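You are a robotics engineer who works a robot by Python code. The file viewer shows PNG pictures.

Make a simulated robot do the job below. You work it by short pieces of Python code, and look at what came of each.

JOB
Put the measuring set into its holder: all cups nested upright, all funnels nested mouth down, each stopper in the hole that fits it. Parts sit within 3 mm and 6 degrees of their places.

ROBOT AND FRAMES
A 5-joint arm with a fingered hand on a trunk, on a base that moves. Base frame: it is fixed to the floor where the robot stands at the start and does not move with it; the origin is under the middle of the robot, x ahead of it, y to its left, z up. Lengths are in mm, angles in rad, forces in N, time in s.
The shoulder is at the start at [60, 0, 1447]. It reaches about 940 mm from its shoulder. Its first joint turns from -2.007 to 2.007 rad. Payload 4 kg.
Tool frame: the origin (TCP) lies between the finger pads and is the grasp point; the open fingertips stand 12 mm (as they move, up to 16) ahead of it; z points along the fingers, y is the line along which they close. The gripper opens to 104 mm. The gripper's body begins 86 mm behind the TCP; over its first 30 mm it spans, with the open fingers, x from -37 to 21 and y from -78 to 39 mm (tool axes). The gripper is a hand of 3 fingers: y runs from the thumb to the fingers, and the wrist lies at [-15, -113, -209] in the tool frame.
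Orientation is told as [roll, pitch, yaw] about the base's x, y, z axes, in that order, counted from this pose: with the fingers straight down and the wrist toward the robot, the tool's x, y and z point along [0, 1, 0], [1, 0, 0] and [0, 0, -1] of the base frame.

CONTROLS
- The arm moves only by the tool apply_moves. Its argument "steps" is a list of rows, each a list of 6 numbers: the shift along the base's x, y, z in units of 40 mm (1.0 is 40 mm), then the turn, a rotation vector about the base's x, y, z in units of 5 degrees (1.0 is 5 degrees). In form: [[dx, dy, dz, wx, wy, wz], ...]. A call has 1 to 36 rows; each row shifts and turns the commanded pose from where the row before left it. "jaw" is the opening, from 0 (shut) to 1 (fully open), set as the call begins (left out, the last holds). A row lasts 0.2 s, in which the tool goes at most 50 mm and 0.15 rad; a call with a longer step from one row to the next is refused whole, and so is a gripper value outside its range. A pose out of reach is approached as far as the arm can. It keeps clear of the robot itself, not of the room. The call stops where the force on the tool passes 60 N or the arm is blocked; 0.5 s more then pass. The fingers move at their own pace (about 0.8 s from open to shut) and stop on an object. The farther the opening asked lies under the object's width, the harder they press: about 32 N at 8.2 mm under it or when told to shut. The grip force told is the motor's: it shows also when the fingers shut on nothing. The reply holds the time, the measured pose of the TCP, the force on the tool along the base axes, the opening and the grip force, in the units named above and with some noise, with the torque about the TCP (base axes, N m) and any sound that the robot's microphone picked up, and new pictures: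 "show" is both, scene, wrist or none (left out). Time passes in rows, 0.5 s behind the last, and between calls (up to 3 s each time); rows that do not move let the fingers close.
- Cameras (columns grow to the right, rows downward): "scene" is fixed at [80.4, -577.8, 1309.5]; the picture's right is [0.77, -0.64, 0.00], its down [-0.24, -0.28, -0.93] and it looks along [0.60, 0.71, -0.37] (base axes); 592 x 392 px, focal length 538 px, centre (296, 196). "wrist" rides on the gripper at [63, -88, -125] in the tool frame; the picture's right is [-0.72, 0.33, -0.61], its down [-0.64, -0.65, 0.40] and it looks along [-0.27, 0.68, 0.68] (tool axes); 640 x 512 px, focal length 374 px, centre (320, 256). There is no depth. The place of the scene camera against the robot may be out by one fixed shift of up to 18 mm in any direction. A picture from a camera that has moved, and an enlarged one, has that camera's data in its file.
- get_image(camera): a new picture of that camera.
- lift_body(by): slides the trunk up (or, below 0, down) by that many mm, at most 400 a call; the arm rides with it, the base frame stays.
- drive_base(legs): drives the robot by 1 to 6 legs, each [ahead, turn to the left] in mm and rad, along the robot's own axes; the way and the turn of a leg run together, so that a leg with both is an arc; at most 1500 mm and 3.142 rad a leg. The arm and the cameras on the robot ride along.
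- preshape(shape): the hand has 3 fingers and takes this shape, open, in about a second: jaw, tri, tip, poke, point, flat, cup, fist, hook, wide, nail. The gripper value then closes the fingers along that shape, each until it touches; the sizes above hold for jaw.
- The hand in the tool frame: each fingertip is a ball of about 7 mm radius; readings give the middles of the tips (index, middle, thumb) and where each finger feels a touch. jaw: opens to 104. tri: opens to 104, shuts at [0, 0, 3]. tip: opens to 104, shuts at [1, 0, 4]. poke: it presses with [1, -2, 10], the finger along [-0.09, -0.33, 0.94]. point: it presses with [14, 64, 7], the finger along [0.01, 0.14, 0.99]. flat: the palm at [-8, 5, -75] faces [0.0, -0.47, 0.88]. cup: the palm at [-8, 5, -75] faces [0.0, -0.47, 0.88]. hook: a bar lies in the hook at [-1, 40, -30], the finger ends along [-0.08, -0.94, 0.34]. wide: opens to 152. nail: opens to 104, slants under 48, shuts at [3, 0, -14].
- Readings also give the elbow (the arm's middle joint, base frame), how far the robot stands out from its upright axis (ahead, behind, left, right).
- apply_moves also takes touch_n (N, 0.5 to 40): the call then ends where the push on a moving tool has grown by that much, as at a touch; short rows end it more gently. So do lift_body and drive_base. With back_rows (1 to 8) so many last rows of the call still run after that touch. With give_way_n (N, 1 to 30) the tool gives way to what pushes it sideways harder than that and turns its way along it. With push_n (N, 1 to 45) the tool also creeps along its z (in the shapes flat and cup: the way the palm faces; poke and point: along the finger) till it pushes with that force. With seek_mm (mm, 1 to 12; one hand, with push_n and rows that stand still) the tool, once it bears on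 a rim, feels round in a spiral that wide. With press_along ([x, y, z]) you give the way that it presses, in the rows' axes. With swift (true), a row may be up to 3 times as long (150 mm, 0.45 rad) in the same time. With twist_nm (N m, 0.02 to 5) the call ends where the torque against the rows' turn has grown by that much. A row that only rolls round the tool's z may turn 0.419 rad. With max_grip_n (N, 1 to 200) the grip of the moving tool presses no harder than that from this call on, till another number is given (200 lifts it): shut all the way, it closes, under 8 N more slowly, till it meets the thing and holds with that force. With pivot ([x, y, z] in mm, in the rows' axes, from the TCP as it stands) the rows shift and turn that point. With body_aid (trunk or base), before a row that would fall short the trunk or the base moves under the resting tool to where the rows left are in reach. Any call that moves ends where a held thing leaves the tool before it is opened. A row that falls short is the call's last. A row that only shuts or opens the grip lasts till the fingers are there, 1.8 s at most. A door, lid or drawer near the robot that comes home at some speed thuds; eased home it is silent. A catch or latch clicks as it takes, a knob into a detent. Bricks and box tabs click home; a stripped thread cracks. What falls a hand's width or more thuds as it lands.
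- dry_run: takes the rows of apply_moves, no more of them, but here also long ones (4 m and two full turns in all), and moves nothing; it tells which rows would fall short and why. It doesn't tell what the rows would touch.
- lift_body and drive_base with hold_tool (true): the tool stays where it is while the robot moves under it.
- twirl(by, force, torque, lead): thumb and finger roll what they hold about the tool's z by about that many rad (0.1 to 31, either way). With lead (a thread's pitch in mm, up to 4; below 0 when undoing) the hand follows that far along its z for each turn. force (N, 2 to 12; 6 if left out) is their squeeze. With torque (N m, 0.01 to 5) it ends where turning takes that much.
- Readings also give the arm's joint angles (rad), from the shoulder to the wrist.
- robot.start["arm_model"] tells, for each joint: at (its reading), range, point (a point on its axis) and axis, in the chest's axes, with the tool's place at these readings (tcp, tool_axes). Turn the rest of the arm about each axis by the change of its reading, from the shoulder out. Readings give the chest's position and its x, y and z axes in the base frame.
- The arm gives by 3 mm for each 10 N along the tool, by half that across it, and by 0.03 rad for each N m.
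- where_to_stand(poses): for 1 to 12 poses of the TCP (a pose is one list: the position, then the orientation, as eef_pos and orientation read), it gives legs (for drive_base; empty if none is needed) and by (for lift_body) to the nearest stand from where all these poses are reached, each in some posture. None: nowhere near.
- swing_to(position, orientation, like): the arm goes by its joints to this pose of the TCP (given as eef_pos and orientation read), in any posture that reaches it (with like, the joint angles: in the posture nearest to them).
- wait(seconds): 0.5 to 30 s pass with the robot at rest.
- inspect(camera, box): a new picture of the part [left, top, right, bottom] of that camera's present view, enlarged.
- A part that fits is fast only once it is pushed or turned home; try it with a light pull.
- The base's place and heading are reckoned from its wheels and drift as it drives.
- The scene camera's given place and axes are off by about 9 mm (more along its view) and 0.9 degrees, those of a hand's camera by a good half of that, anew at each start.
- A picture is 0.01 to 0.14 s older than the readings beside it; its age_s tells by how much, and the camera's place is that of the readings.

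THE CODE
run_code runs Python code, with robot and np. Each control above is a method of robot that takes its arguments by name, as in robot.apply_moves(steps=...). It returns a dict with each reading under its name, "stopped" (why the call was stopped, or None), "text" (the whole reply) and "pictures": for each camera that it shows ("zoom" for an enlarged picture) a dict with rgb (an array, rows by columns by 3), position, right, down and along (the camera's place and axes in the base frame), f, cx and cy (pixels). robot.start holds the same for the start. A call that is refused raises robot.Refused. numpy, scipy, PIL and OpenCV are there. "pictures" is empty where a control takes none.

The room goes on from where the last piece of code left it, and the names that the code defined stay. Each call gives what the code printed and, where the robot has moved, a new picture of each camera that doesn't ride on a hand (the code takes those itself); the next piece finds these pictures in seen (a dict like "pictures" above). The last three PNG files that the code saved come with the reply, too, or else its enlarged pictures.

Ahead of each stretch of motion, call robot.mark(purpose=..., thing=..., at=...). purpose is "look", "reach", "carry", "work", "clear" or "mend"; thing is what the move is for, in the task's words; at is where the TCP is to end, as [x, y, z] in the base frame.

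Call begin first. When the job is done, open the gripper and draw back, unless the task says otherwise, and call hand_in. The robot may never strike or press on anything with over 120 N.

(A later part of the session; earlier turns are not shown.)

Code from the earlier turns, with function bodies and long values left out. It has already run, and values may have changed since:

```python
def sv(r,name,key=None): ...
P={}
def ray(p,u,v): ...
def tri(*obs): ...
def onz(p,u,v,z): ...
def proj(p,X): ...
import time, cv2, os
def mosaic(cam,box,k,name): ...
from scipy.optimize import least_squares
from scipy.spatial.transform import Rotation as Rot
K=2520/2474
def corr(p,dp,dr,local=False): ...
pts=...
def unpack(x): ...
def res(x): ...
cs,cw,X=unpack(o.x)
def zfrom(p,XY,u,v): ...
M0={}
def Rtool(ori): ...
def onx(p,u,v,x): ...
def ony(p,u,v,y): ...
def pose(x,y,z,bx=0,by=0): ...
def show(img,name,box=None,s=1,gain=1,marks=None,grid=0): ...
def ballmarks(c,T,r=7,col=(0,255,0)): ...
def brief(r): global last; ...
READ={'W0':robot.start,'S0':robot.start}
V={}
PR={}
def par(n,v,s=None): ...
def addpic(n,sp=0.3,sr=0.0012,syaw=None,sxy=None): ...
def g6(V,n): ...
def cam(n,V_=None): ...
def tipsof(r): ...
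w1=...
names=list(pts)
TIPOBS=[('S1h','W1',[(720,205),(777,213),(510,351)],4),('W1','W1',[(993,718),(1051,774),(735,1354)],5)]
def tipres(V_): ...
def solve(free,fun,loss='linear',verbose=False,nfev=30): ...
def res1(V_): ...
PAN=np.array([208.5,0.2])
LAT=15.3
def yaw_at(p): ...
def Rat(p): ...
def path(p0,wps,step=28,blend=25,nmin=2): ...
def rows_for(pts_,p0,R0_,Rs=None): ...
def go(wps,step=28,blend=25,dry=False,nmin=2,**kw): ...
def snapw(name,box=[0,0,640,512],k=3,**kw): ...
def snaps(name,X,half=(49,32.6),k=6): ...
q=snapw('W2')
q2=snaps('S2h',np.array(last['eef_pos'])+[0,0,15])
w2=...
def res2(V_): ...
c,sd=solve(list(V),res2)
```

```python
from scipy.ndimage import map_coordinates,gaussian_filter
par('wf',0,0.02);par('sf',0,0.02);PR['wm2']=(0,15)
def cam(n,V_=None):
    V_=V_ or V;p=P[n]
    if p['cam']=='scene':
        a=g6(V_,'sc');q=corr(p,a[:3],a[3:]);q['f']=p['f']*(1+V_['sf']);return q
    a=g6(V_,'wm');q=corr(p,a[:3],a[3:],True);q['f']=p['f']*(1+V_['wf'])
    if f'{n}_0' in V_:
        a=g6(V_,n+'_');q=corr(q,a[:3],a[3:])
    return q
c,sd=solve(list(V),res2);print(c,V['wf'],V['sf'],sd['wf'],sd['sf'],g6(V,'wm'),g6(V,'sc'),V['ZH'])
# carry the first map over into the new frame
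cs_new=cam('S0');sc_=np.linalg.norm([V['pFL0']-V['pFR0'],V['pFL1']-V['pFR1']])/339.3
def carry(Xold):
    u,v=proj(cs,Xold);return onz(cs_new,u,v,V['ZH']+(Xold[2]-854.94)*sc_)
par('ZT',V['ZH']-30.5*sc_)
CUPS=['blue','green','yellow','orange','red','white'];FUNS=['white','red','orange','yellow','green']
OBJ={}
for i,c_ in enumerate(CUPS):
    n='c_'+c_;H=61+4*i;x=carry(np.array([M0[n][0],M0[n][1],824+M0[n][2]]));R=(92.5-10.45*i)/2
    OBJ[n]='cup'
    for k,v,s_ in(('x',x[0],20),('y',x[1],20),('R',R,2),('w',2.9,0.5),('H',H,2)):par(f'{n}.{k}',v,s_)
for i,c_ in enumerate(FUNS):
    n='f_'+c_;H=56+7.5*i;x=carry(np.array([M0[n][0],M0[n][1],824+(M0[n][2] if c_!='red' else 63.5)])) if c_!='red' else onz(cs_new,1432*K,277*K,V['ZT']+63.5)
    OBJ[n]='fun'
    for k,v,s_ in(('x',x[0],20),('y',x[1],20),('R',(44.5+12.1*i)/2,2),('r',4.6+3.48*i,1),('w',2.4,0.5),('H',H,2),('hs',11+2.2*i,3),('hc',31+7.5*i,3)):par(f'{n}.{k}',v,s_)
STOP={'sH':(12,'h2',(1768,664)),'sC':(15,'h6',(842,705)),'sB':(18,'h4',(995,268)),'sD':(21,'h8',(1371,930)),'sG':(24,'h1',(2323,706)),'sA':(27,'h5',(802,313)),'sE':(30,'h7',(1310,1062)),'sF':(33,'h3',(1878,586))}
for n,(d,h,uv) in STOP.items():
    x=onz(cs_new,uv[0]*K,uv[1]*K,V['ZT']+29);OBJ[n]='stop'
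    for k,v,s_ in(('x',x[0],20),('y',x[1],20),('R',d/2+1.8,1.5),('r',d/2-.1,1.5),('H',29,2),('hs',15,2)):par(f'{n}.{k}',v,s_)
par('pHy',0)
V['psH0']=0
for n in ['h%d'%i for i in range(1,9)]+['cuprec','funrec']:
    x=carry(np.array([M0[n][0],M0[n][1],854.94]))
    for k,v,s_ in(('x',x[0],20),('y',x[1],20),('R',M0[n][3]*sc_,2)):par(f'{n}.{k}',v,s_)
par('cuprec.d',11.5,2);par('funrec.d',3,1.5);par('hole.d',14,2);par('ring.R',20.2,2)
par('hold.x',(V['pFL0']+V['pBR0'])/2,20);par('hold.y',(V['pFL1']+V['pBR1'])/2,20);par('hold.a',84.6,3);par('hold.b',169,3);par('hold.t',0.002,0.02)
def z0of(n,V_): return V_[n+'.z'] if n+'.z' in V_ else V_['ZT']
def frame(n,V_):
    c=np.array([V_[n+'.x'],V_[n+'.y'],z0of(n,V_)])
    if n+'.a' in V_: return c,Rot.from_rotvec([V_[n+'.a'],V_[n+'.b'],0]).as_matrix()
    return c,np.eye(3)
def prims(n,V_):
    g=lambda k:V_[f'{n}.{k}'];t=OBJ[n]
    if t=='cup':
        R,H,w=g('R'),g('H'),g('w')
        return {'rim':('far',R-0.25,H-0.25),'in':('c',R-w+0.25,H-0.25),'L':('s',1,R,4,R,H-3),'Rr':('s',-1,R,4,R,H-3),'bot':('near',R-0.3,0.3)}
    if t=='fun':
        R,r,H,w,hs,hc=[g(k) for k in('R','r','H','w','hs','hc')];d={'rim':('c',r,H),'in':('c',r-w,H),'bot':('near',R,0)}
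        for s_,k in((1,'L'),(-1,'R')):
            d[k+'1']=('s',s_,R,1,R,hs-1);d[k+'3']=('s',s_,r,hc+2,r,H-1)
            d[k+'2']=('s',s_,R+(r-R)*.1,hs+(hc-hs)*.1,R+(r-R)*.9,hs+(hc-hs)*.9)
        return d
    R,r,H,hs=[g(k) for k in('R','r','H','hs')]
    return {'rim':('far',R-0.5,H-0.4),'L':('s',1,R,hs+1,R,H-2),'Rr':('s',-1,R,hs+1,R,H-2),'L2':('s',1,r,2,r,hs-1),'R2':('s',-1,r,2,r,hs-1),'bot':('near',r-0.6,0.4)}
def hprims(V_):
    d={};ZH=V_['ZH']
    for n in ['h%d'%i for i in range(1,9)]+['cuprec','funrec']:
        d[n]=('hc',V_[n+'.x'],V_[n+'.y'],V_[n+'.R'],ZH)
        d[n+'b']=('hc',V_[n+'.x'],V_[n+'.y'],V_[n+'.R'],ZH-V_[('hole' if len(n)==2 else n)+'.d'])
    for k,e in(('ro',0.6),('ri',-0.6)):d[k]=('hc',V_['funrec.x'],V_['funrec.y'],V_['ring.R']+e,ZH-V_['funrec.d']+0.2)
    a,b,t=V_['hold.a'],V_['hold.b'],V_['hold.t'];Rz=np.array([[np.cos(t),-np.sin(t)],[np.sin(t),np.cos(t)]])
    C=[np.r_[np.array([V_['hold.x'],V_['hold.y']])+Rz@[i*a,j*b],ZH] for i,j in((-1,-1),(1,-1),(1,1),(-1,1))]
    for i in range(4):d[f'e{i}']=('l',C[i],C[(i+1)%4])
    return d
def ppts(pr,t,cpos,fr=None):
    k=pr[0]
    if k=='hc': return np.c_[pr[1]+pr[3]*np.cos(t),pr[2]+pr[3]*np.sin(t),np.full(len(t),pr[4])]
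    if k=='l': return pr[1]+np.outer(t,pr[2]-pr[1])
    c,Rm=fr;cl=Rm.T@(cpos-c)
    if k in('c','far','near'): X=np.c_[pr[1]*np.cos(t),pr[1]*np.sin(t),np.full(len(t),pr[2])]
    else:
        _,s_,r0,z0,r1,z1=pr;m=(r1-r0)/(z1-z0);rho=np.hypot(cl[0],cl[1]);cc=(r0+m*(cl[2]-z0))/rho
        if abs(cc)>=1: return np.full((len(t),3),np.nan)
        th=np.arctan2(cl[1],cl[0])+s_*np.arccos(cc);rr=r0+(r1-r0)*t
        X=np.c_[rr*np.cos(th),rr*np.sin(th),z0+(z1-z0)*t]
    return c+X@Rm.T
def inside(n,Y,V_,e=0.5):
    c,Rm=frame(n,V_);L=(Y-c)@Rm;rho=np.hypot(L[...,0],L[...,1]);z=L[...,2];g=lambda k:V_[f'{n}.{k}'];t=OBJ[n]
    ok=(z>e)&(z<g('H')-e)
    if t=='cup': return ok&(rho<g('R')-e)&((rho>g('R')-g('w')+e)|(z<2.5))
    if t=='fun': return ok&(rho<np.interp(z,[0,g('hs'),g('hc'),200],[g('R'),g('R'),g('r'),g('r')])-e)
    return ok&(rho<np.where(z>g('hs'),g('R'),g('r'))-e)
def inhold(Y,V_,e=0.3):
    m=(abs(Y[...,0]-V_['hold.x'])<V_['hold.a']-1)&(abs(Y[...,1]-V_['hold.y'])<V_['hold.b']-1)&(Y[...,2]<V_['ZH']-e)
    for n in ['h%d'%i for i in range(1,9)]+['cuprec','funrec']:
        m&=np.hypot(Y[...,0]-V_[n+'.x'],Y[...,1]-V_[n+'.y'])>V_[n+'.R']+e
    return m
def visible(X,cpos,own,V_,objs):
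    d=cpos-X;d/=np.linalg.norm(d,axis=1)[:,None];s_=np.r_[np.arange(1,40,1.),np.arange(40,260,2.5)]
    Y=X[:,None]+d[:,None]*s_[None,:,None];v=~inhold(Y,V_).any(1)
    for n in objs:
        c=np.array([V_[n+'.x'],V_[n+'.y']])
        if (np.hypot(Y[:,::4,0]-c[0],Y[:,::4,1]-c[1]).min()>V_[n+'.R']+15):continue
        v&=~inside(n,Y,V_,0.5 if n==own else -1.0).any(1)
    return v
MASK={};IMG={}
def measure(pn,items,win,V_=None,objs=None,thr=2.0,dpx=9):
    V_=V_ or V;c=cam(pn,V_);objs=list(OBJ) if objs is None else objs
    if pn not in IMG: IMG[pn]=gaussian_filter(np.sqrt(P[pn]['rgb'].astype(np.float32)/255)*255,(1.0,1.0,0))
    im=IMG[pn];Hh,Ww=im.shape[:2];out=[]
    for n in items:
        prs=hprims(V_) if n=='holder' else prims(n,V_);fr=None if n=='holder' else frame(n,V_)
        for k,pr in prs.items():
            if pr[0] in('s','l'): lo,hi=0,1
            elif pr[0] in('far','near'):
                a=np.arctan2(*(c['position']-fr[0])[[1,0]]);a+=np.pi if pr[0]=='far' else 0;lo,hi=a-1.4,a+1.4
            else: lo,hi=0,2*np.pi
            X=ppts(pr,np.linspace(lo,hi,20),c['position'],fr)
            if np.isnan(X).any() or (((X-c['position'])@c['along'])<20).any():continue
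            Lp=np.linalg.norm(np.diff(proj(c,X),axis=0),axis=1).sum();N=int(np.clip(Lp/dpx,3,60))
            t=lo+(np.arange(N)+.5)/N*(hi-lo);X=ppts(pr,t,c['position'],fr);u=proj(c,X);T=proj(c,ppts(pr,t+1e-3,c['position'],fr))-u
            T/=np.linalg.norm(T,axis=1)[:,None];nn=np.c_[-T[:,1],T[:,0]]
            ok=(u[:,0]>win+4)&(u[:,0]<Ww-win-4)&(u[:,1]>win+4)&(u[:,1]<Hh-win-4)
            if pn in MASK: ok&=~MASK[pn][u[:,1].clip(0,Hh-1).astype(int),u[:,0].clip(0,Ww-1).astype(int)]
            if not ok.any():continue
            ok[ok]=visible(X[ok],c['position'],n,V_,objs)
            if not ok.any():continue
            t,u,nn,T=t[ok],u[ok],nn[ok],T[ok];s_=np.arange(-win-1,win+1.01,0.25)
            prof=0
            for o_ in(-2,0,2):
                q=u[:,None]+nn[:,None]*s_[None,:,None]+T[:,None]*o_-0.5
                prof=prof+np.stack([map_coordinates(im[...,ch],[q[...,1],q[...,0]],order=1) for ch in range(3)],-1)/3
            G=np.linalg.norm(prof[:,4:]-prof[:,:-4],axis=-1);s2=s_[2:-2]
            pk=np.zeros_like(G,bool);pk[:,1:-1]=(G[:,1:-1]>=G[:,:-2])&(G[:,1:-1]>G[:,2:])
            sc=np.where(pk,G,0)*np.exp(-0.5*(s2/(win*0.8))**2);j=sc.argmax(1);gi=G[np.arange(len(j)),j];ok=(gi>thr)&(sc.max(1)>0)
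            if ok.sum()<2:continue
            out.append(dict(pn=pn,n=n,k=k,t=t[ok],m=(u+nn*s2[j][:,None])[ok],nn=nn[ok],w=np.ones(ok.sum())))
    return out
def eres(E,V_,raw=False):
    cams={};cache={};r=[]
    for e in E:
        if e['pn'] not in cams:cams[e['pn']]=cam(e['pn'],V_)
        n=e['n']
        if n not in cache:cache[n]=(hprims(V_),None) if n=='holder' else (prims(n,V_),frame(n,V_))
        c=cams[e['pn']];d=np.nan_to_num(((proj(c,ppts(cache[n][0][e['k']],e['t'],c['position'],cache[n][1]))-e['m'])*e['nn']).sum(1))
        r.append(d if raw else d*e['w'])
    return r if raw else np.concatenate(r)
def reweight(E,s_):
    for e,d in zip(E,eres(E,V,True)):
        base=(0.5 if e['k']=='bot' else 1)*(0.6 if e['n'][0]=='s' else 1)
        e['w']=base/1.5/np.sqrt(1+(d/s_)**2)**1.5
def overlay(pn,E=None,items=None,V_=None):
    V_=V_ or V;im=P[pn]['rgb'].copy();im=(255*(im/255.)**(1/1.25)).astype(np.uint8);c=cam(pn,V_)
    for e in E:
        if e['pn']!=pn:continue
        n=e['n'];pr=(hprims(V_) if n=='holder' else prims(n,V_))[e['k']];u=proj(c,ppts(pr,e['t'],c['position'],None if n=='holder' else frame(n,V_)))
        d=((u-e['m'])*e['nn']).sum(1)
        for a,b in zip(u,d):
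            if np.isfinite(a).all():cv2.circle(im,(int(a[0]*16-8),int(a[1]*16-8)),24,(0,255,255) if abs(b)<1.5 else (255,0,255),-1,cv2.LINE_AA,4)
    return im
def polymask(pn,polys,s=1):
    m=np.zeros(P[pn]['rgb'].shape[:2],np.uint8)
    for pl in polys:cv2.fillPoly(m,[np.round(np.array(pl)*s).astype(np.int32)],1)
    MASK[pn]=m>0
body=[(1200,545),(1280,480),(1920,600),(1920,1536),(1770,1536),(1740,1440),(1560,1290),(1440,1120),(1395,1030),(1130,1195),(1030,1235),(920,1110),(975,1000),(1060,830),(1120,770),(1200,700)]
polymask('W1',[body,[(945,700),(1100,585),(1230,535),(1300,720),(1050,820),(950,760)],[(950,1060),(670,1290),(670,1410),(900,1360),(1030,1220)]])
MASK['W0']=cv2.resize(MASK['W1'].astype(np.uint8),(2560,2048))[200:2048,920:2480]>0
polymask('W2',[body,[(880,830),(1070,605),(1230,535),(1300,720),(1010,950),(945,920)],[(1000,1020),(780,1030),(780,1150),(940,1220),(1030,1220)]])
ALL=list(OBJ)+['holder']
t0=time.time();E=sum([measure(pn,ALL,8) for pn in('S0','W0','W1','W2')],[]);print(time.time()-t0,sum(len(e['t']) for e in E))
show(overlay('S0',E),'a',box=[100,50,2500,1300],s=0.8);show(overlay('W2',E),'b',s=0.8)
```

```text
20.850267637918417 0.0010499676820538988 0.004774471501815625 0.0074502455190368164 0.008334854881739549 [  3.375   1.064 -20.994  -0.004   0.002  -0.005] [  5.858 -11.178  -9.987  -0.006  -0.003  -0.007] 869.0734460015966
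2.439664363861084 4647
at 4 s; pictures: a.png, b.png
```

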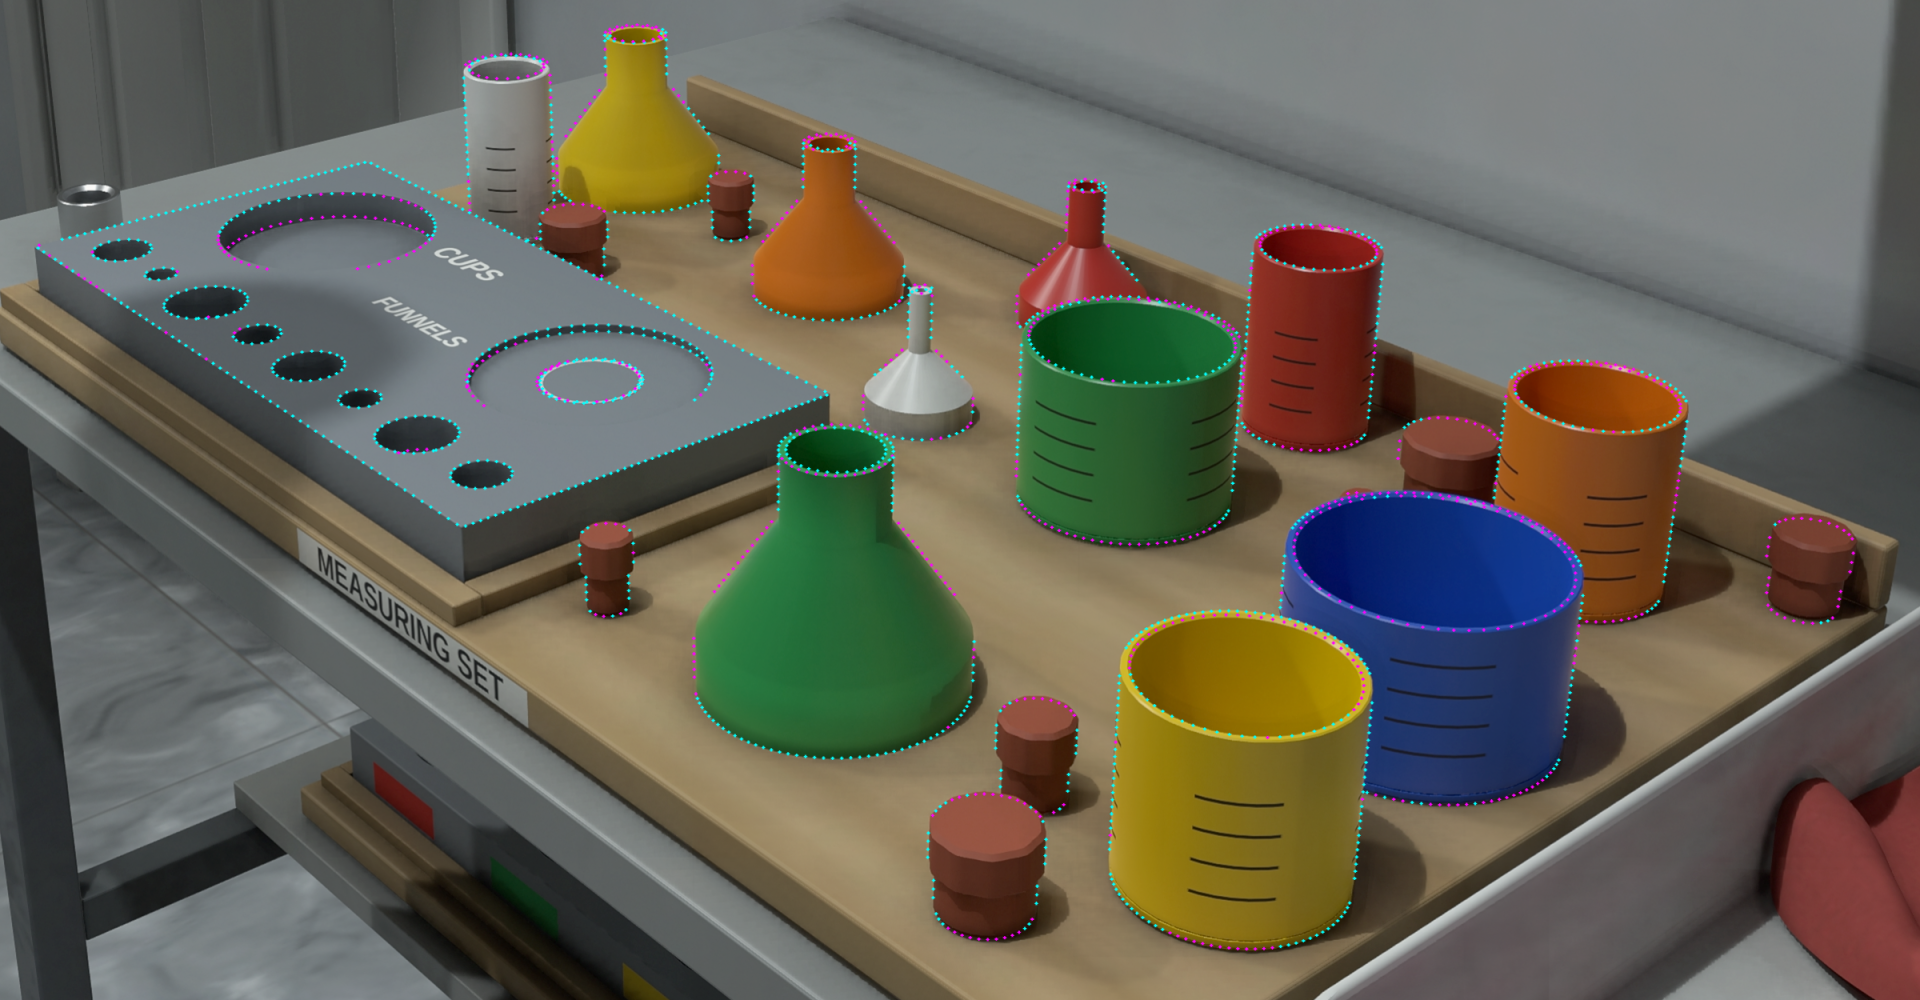

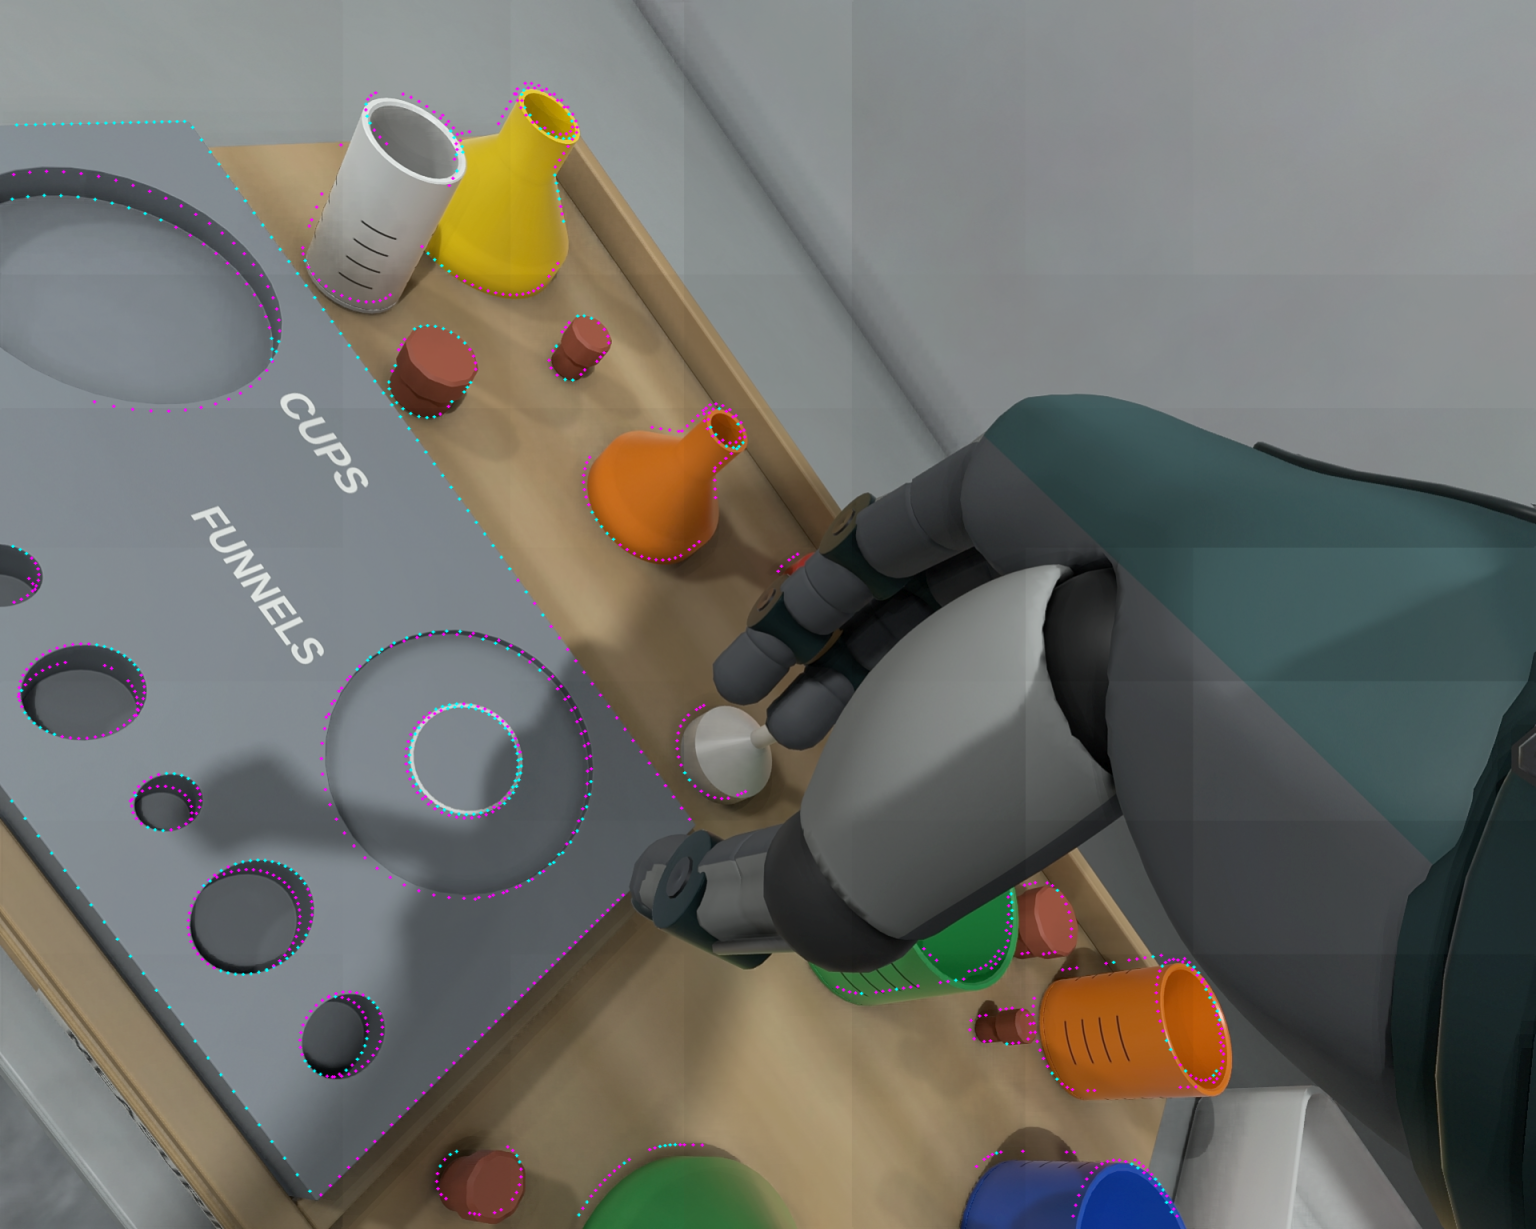

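```python
def affects(k,e):
    if '.' in k:
        n=k.split('.')[0]
        return e['n']==n if n in OBJ else e['n']=='holder'
    if k[:2] in('sc','sf'):return P[e['pn']]['cam']=='scene'
    if k[:2] in('wm','wf'):return P[e['pn']]['cam']=='wrist'
    if k=='ZH':return e['n']=='holder'
    if k=='ZT':return e['n']!='holder'
    return k.startswith(e['pn']+'_')
def gn(free,E,extra=None,it=2,s_=2.0):
    free=list(free)
    for _ in range(it):
        reweight(E,s_);off=np.r_[0,np.cumsum([len(e['t']) for e in E])];r0=eres(E,V);x0=extra(V) if extra else np.zeros(0)
        J=np.zeros((len(r0)+len(x0),len(free)))
        for j,k in enumerate(free):
            h=1e-5 if (k in PR and PR[k][1]<0.09) else 0.01;V_=dict(V);V_[k]+=h
            idx=[i for i,e in enumerate(E) if affects(k,e)]
            if idx:
                ii=np.concatenate([np.arange(off[i],off[i+1]) for i in idx]);J[ii,j]=(eres([E[i] for i in idx],V_)-r0[ii])/h
            if extra:J[len(r0):,j]=(extra(V_)-x0)/h
        pw=np.array([1/PR[k][1] if k in PR else 1/50 for k in free]);pr=np.array([(V[k]-PR[k][0])/PR[k][1] if k in PR else 0 for k in free])
        A=J.T@J+np.diag(pw**2);b=J.T@np.r_[r0,x0]+pw*pr;dx=-np.linalg.solve(A,b)
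        for k,d in zip(free,dx):V[k]+=float(d)
    raw=np.concatenate(eres(E,V,True))
    return np.median(abs(raw)),dict(zip(free,np.sqrt(np.diag(np.linalg.inv(A)))))
for k in [k for k in V if k[0]=='p']:V.pop(k)
V['hole.d']=17;PR['hole.d']=(17,3)
PR['wf']=(0,0.002);PR['sf']=(0,0.002)
def cons(V_):
    r=[tipres(V_)]
    r.append([(V_[n+'.H']-V_['sD.H'])/0.1 for n in STOP])
    r.append([(V_[n+'.R']-V_['sD.R']-(STOP[n][0]-21)/2)/0.15 for n in STOP])
    return np.concatenate(r)
PICS=['S0','W0','W1','W2']
t0=time.time()
for win,s_ in((14,6),(12,4),(8,3),(5,2),(4,1.5)):
    E=sum([measure(pn,ALL,win if pn!='S0' else min(win,7)) for pn in PICS],[])
    m,sd=gn(list(V),E,cons,it=2,s_=s_);print(win,round(m,2),round(time.time()-t0),V['ZH'],V['ZT'])
def report():
    print(g6(V,'sc'),g6(V,'wm'),V['wf'],V['sf'],'ZH',V['ZH'],'ZT',V['ZT'])
    for p_ in PICS:
        if p_+'_0' in V:print(p_,g6(V,p_+'_')*[1,1,1,1e3,1e3,1e3])
    G={}
    for k in V:
        if '.' in k:G.setdefault(k.split('.')[0],[]).append(f"{k.split('.')[1]}={V[k]:.2f}")
    for n in G:print(n,' '.join(G[n]))
report();print(tipres(V),sd['ZH'],sd['funrec.x'],sd['funrec.y'])
show(overlay('W1',E),'a',box=[400,250,1920,1536],s=0.9);show(overlay('W2',E),'b',s=0.8)
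```

```text
14 0.51 4 868.7055690898515 838.5840908290354
12 0.37 7 868.7729121849172 839.0950104937542
8 0.32 10 868.831892111054 839.2274190287623
5 0.28 14 868.8602720126117 839.3018463235609
4 0.26 18 868.8882933774337 839.3291668645772
[  5.466  -7.033 -13.387  -0.004  -0.004  -0.01 ] [  3.852   1.438 -20.872  -0.002   0.001  -0.002] 0.0002953361353271188 -0.0006295126052464607 ZH 868.8882933774337 ZT 839.3291668645772
W0 [ 0.359 -0.211  0.774 -0.853 -0.789  1.61 ]
W1 [ 0.244  0.002 -0.612  0.424 -0.217  0.016]
W2 [-0.235  0.044 -0.143  0.581  0.884 -0.193]
c_blue x=705.52 y=-166.70 R=46.04 w=3.55 H=61.62
c_green x=750.07 y=3.97 R=40.63 w=3.36 H=65.40
c_yellow x=596.09 y=-182.55 R=35.56 w=3.54 H=69.70
c_orange x=826.11 y=-145.00 R=30.40 w=3.58 H=73.46
c_red x=852.04 y=-0.37 R=25.05 w=3.51 H=77.61
c_white x=727.85 y=380.53 R=19.95 w=1.46 H=82.50
f_white x=738.25 y=106.32 R=21.93 r=4.47 w=2.47 H=55.88 hs=12.01 hc=30.05
f_red x=860.55 y=131.96 R=27.69 r=7.74 w=2.33 H=63.21 hs=14.10 hc=37.91
f_orange x=796.18 y=228.72 R=33.78 r=11.30 w=2.28 H=70.93 hs=15.93 hc=44.26
f_yellow x=813.00 y=393.29 R=39.71 r=14.62 w=2.11 H=78.27 hs=18.30 hc=52.57
f_green x=578.51 y=-25.11 R=45.84 r=18.40 w=2.28 H=85.84 hs=19.95 hc=59.80
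sH x=773.32 y=-88.91 R=7.80 r=5.90 H=29.58 hs=15.00
sC x=550.18 y=62.83 R=9.28 r=7.41 H=29.58 hs=15.00
sB x=806.06 y=311.22 R=10.79 r=8.82 H=29.57 hs=15.00
sD x=581.75 y=-115.89 R=12.27 r=10.38 H=29.58 hs=15.00
sG x=874.43 y=-206.82 R=13.80 r=11.96 H=29.57 hs=15.00
sA x=720.29 y=319.95 R=15.24 r=13.41 H=29.57 hs=15.00
sE x=530.38 y=-146.77 R=16.71 r=14.90 H=29.58 hs=15.00
sF x=839.19 y=-79.55 R=18.28 r=16.43 H=29.58 hs=15.00
h1 x=542.35 y=409.50 R=12.54
h2 x=542.32 y=373.69 R=6.50
h3 x=542.29 y=333.43 R=17.06
h4 x=542.29 y=290.15 R=9.57
h5 x=542.16 y=249.85 R=14.13
h6 x=542.12 y=211.07 R=8.10
h7 x=542.10 y=170.76 R=15.60
h8 x=542.04 y=127.46 R=11.11
cuprec x=624.20 y=373.33 R=47.72 d=13.37
funrec x=624.04 y=173.42 R=47.83 d=3.52
hole d=19.65
ring R=19.65
hold x=599.16 y=268.44 a=84.97 b=169.88 t=-0.00
[-0.008 -0.618  0.563  0.503 -0.437 -0.619  0.295  0.693 -0.422  0.938  0.758 -2.545 -0.449  0.025 -0.612 -0.937 -0.055 -0.801 -0.91   0.508 -0.115  0.583
  0.542 -0.435] 0.717475500395391 0.6947362608239744 0.5364389627198477
at 4 s; pictures: a.png, b.png
```

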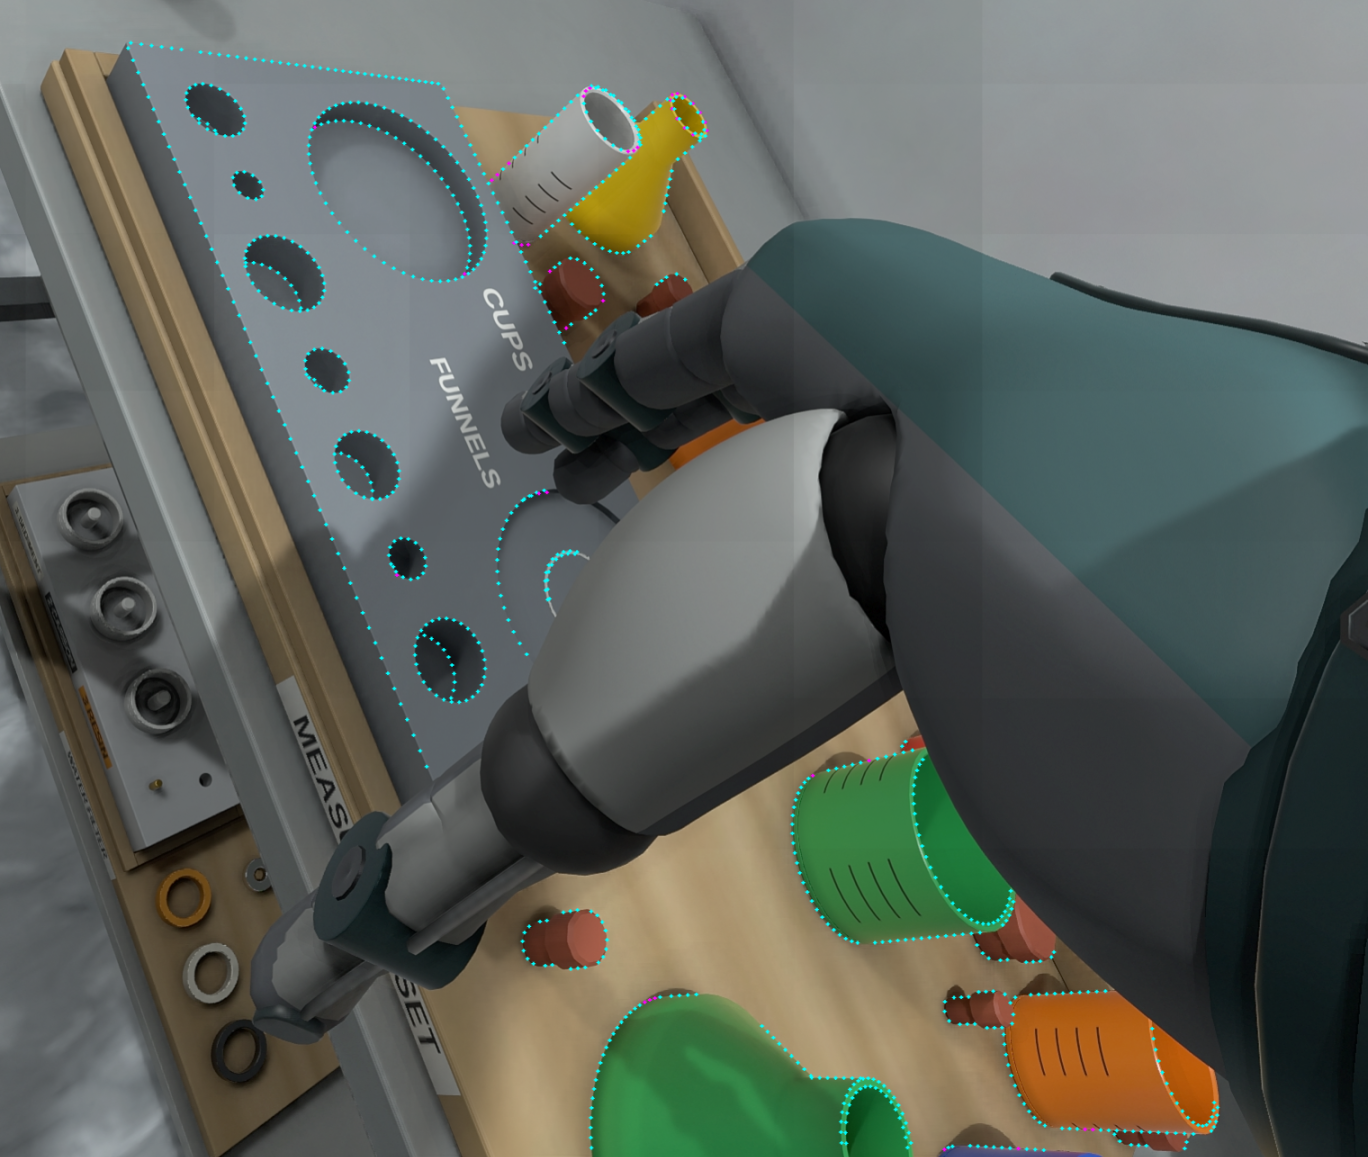

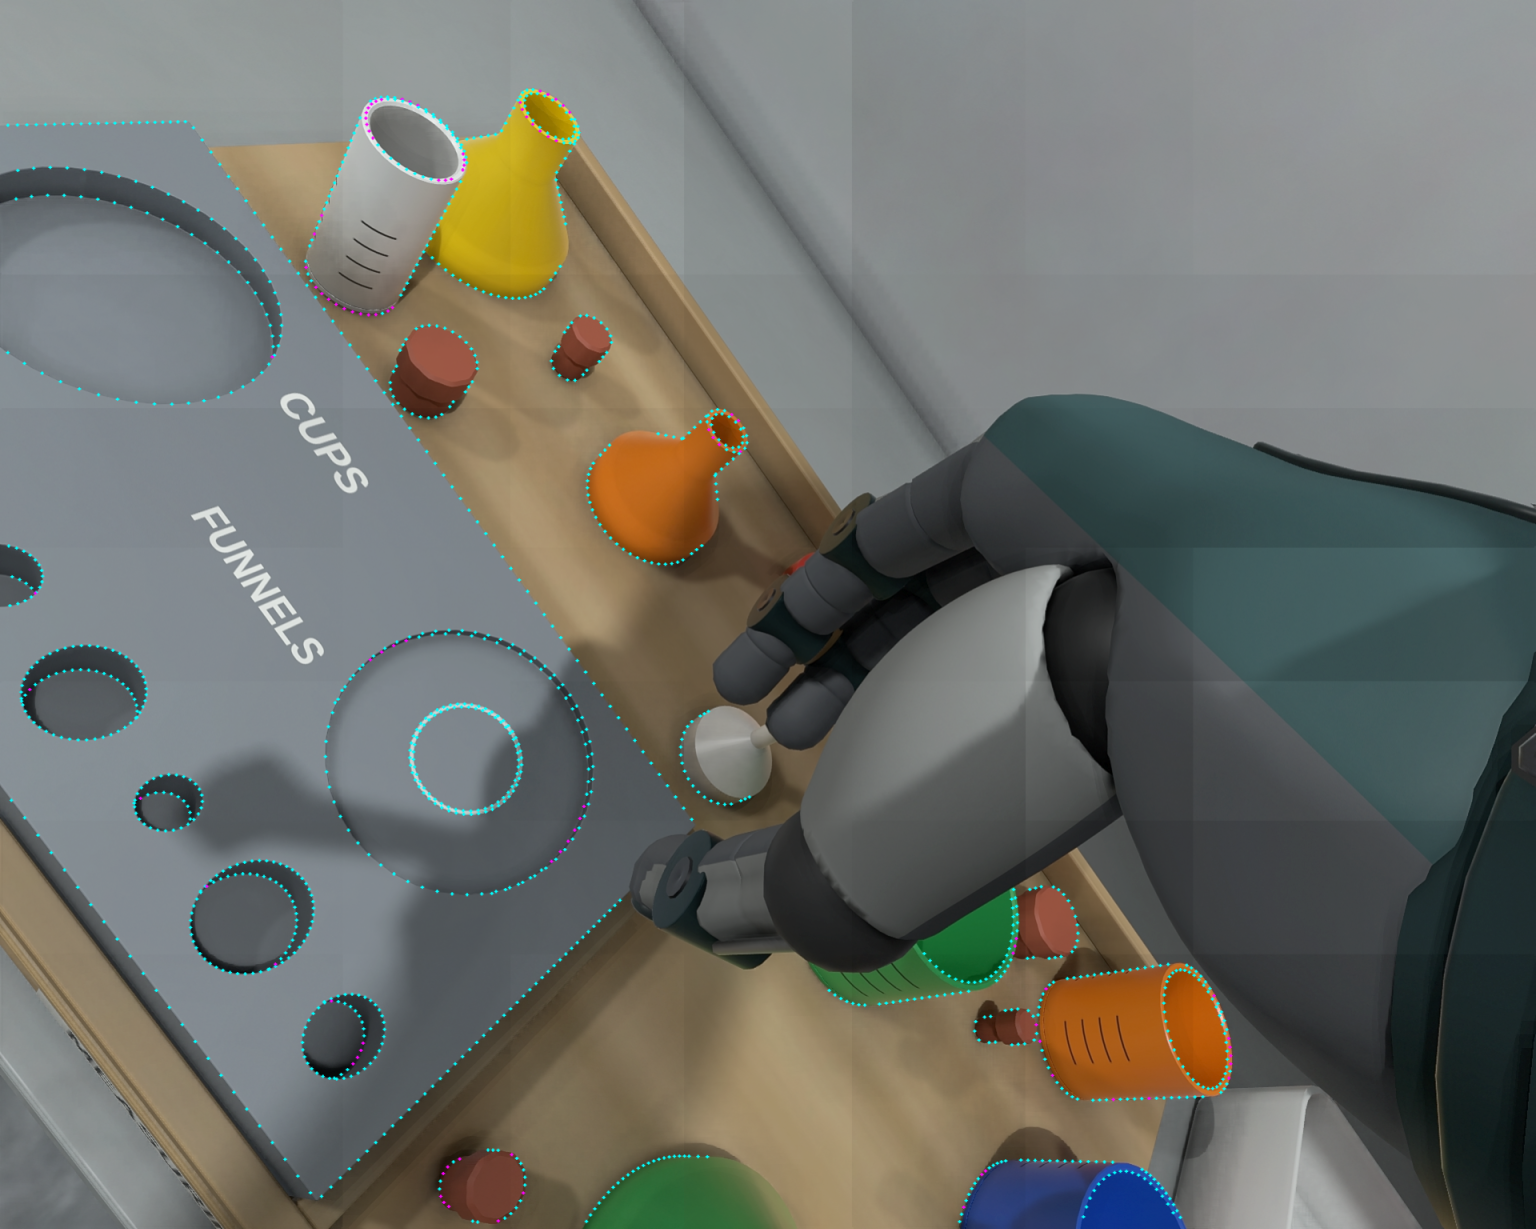

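```python
V['c_white.w']=3.5;V['c_white.H']=81.6
for c_ in CUPS:PR[f'c_{c_}.w']=(3.5,0.05)
def goff(R):
    a=R+7;return np.array([-2.45,-0.5+(np.sqrt(a*a-6)-np.sqrt(a*a-8.55**2))/2,0])
def tcp_for(xy,off,z):
    p=np.array([xy[0],xy[1],z],float)
    for _ in range(3):
        d=Rat(p)@off;p[:2]=np.array(xy)-d[:2]
    return p
def xy(n): return np.array([V[n+'.x'],V[n+'.y']])
g=tcp_for(xy('f_white'),goff(4.5),887.5);print(g)
robot.mark(purpose='reach',thing='white funnel',at=g.round(0).tolist())
go([[g[0],g[1],1045]],jaw=0.26)
snapw('W3');snaps('S3h',np.array(last['eef_pos'])+[0,0,15])
r=brief(robot.lift_body(by=-125));print(r['text'])
snapw('W4');q2=snaps('S4h',np.array(last['eef_pos'])+[0,0,-15],half=(49,60))
show(P['W3']['rgb'],'a',s=0.6);show(P['W4']['rgb'],'b',s=0.6);show(q2['rgb'],'c',s=1.5,gain=1.4,grid=50,marks=ballmarks(cam('S4h'),tipsof(last)))
```

```text
[736.573 108.515 887.5  ]
t 6.1 pos [734.8, 109.0, 1043.5] ori [0.002, -0.004, 0.174] F [-0.1, 0.2, -0.3] open 26.0 grip 0.1 stopped None
  rows 8 err [-1.8  0.5 -1.5] yaw err 0.0001 joints [-0.176, 1.025, 0.0, 1.901, 0.0, -0.433, 0.003] chest [148.9, 1.2, 1447.1]
t 8.2 pos [735.3, 111.0, 919.8] ori [0.002, -0.004, 0.174] F [0.3, 0.9, -0.3] open 26.0 grip 0.0 stopped None
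t: 8.2
eef_pos: [735.3, 111.0, 919.8]
orientation: [0.002, -0.004, 0.174]
contact_force: [0.3, 0.9, -0.3]
ft_torque: [0.02, -0.01, 0.01]
opening: 26.0
finger_force: 0.0
shape: jaw
fingertips: [[6.4, 19.6, 3.5], [-10.9, 21.0, 4.0], [-0.7, -21.4, 3.0]]
joint angles: [-0.176, 1.026, 0.0, 1.899, 0.0, -0.433, 0.003]
elbow: [512.7, 54.4, 1470.1]
trunk travel left (down, up): [-835.0, 155.0]
robot x, y, heading: [148.6, -0.4, -0.002]
stands out: [647.0, 286.0, 326.0, 326.0]
chest position: [148.9, 1.8, 1323.1]
chest axes: [[1.0, 0.0005, -0.0001], [-0.0005, 1.0, -0.0001], [0.0001, 0.0001, 1.0]]
at 8 s; pictures: scene, a.png, b.png, c.png
```

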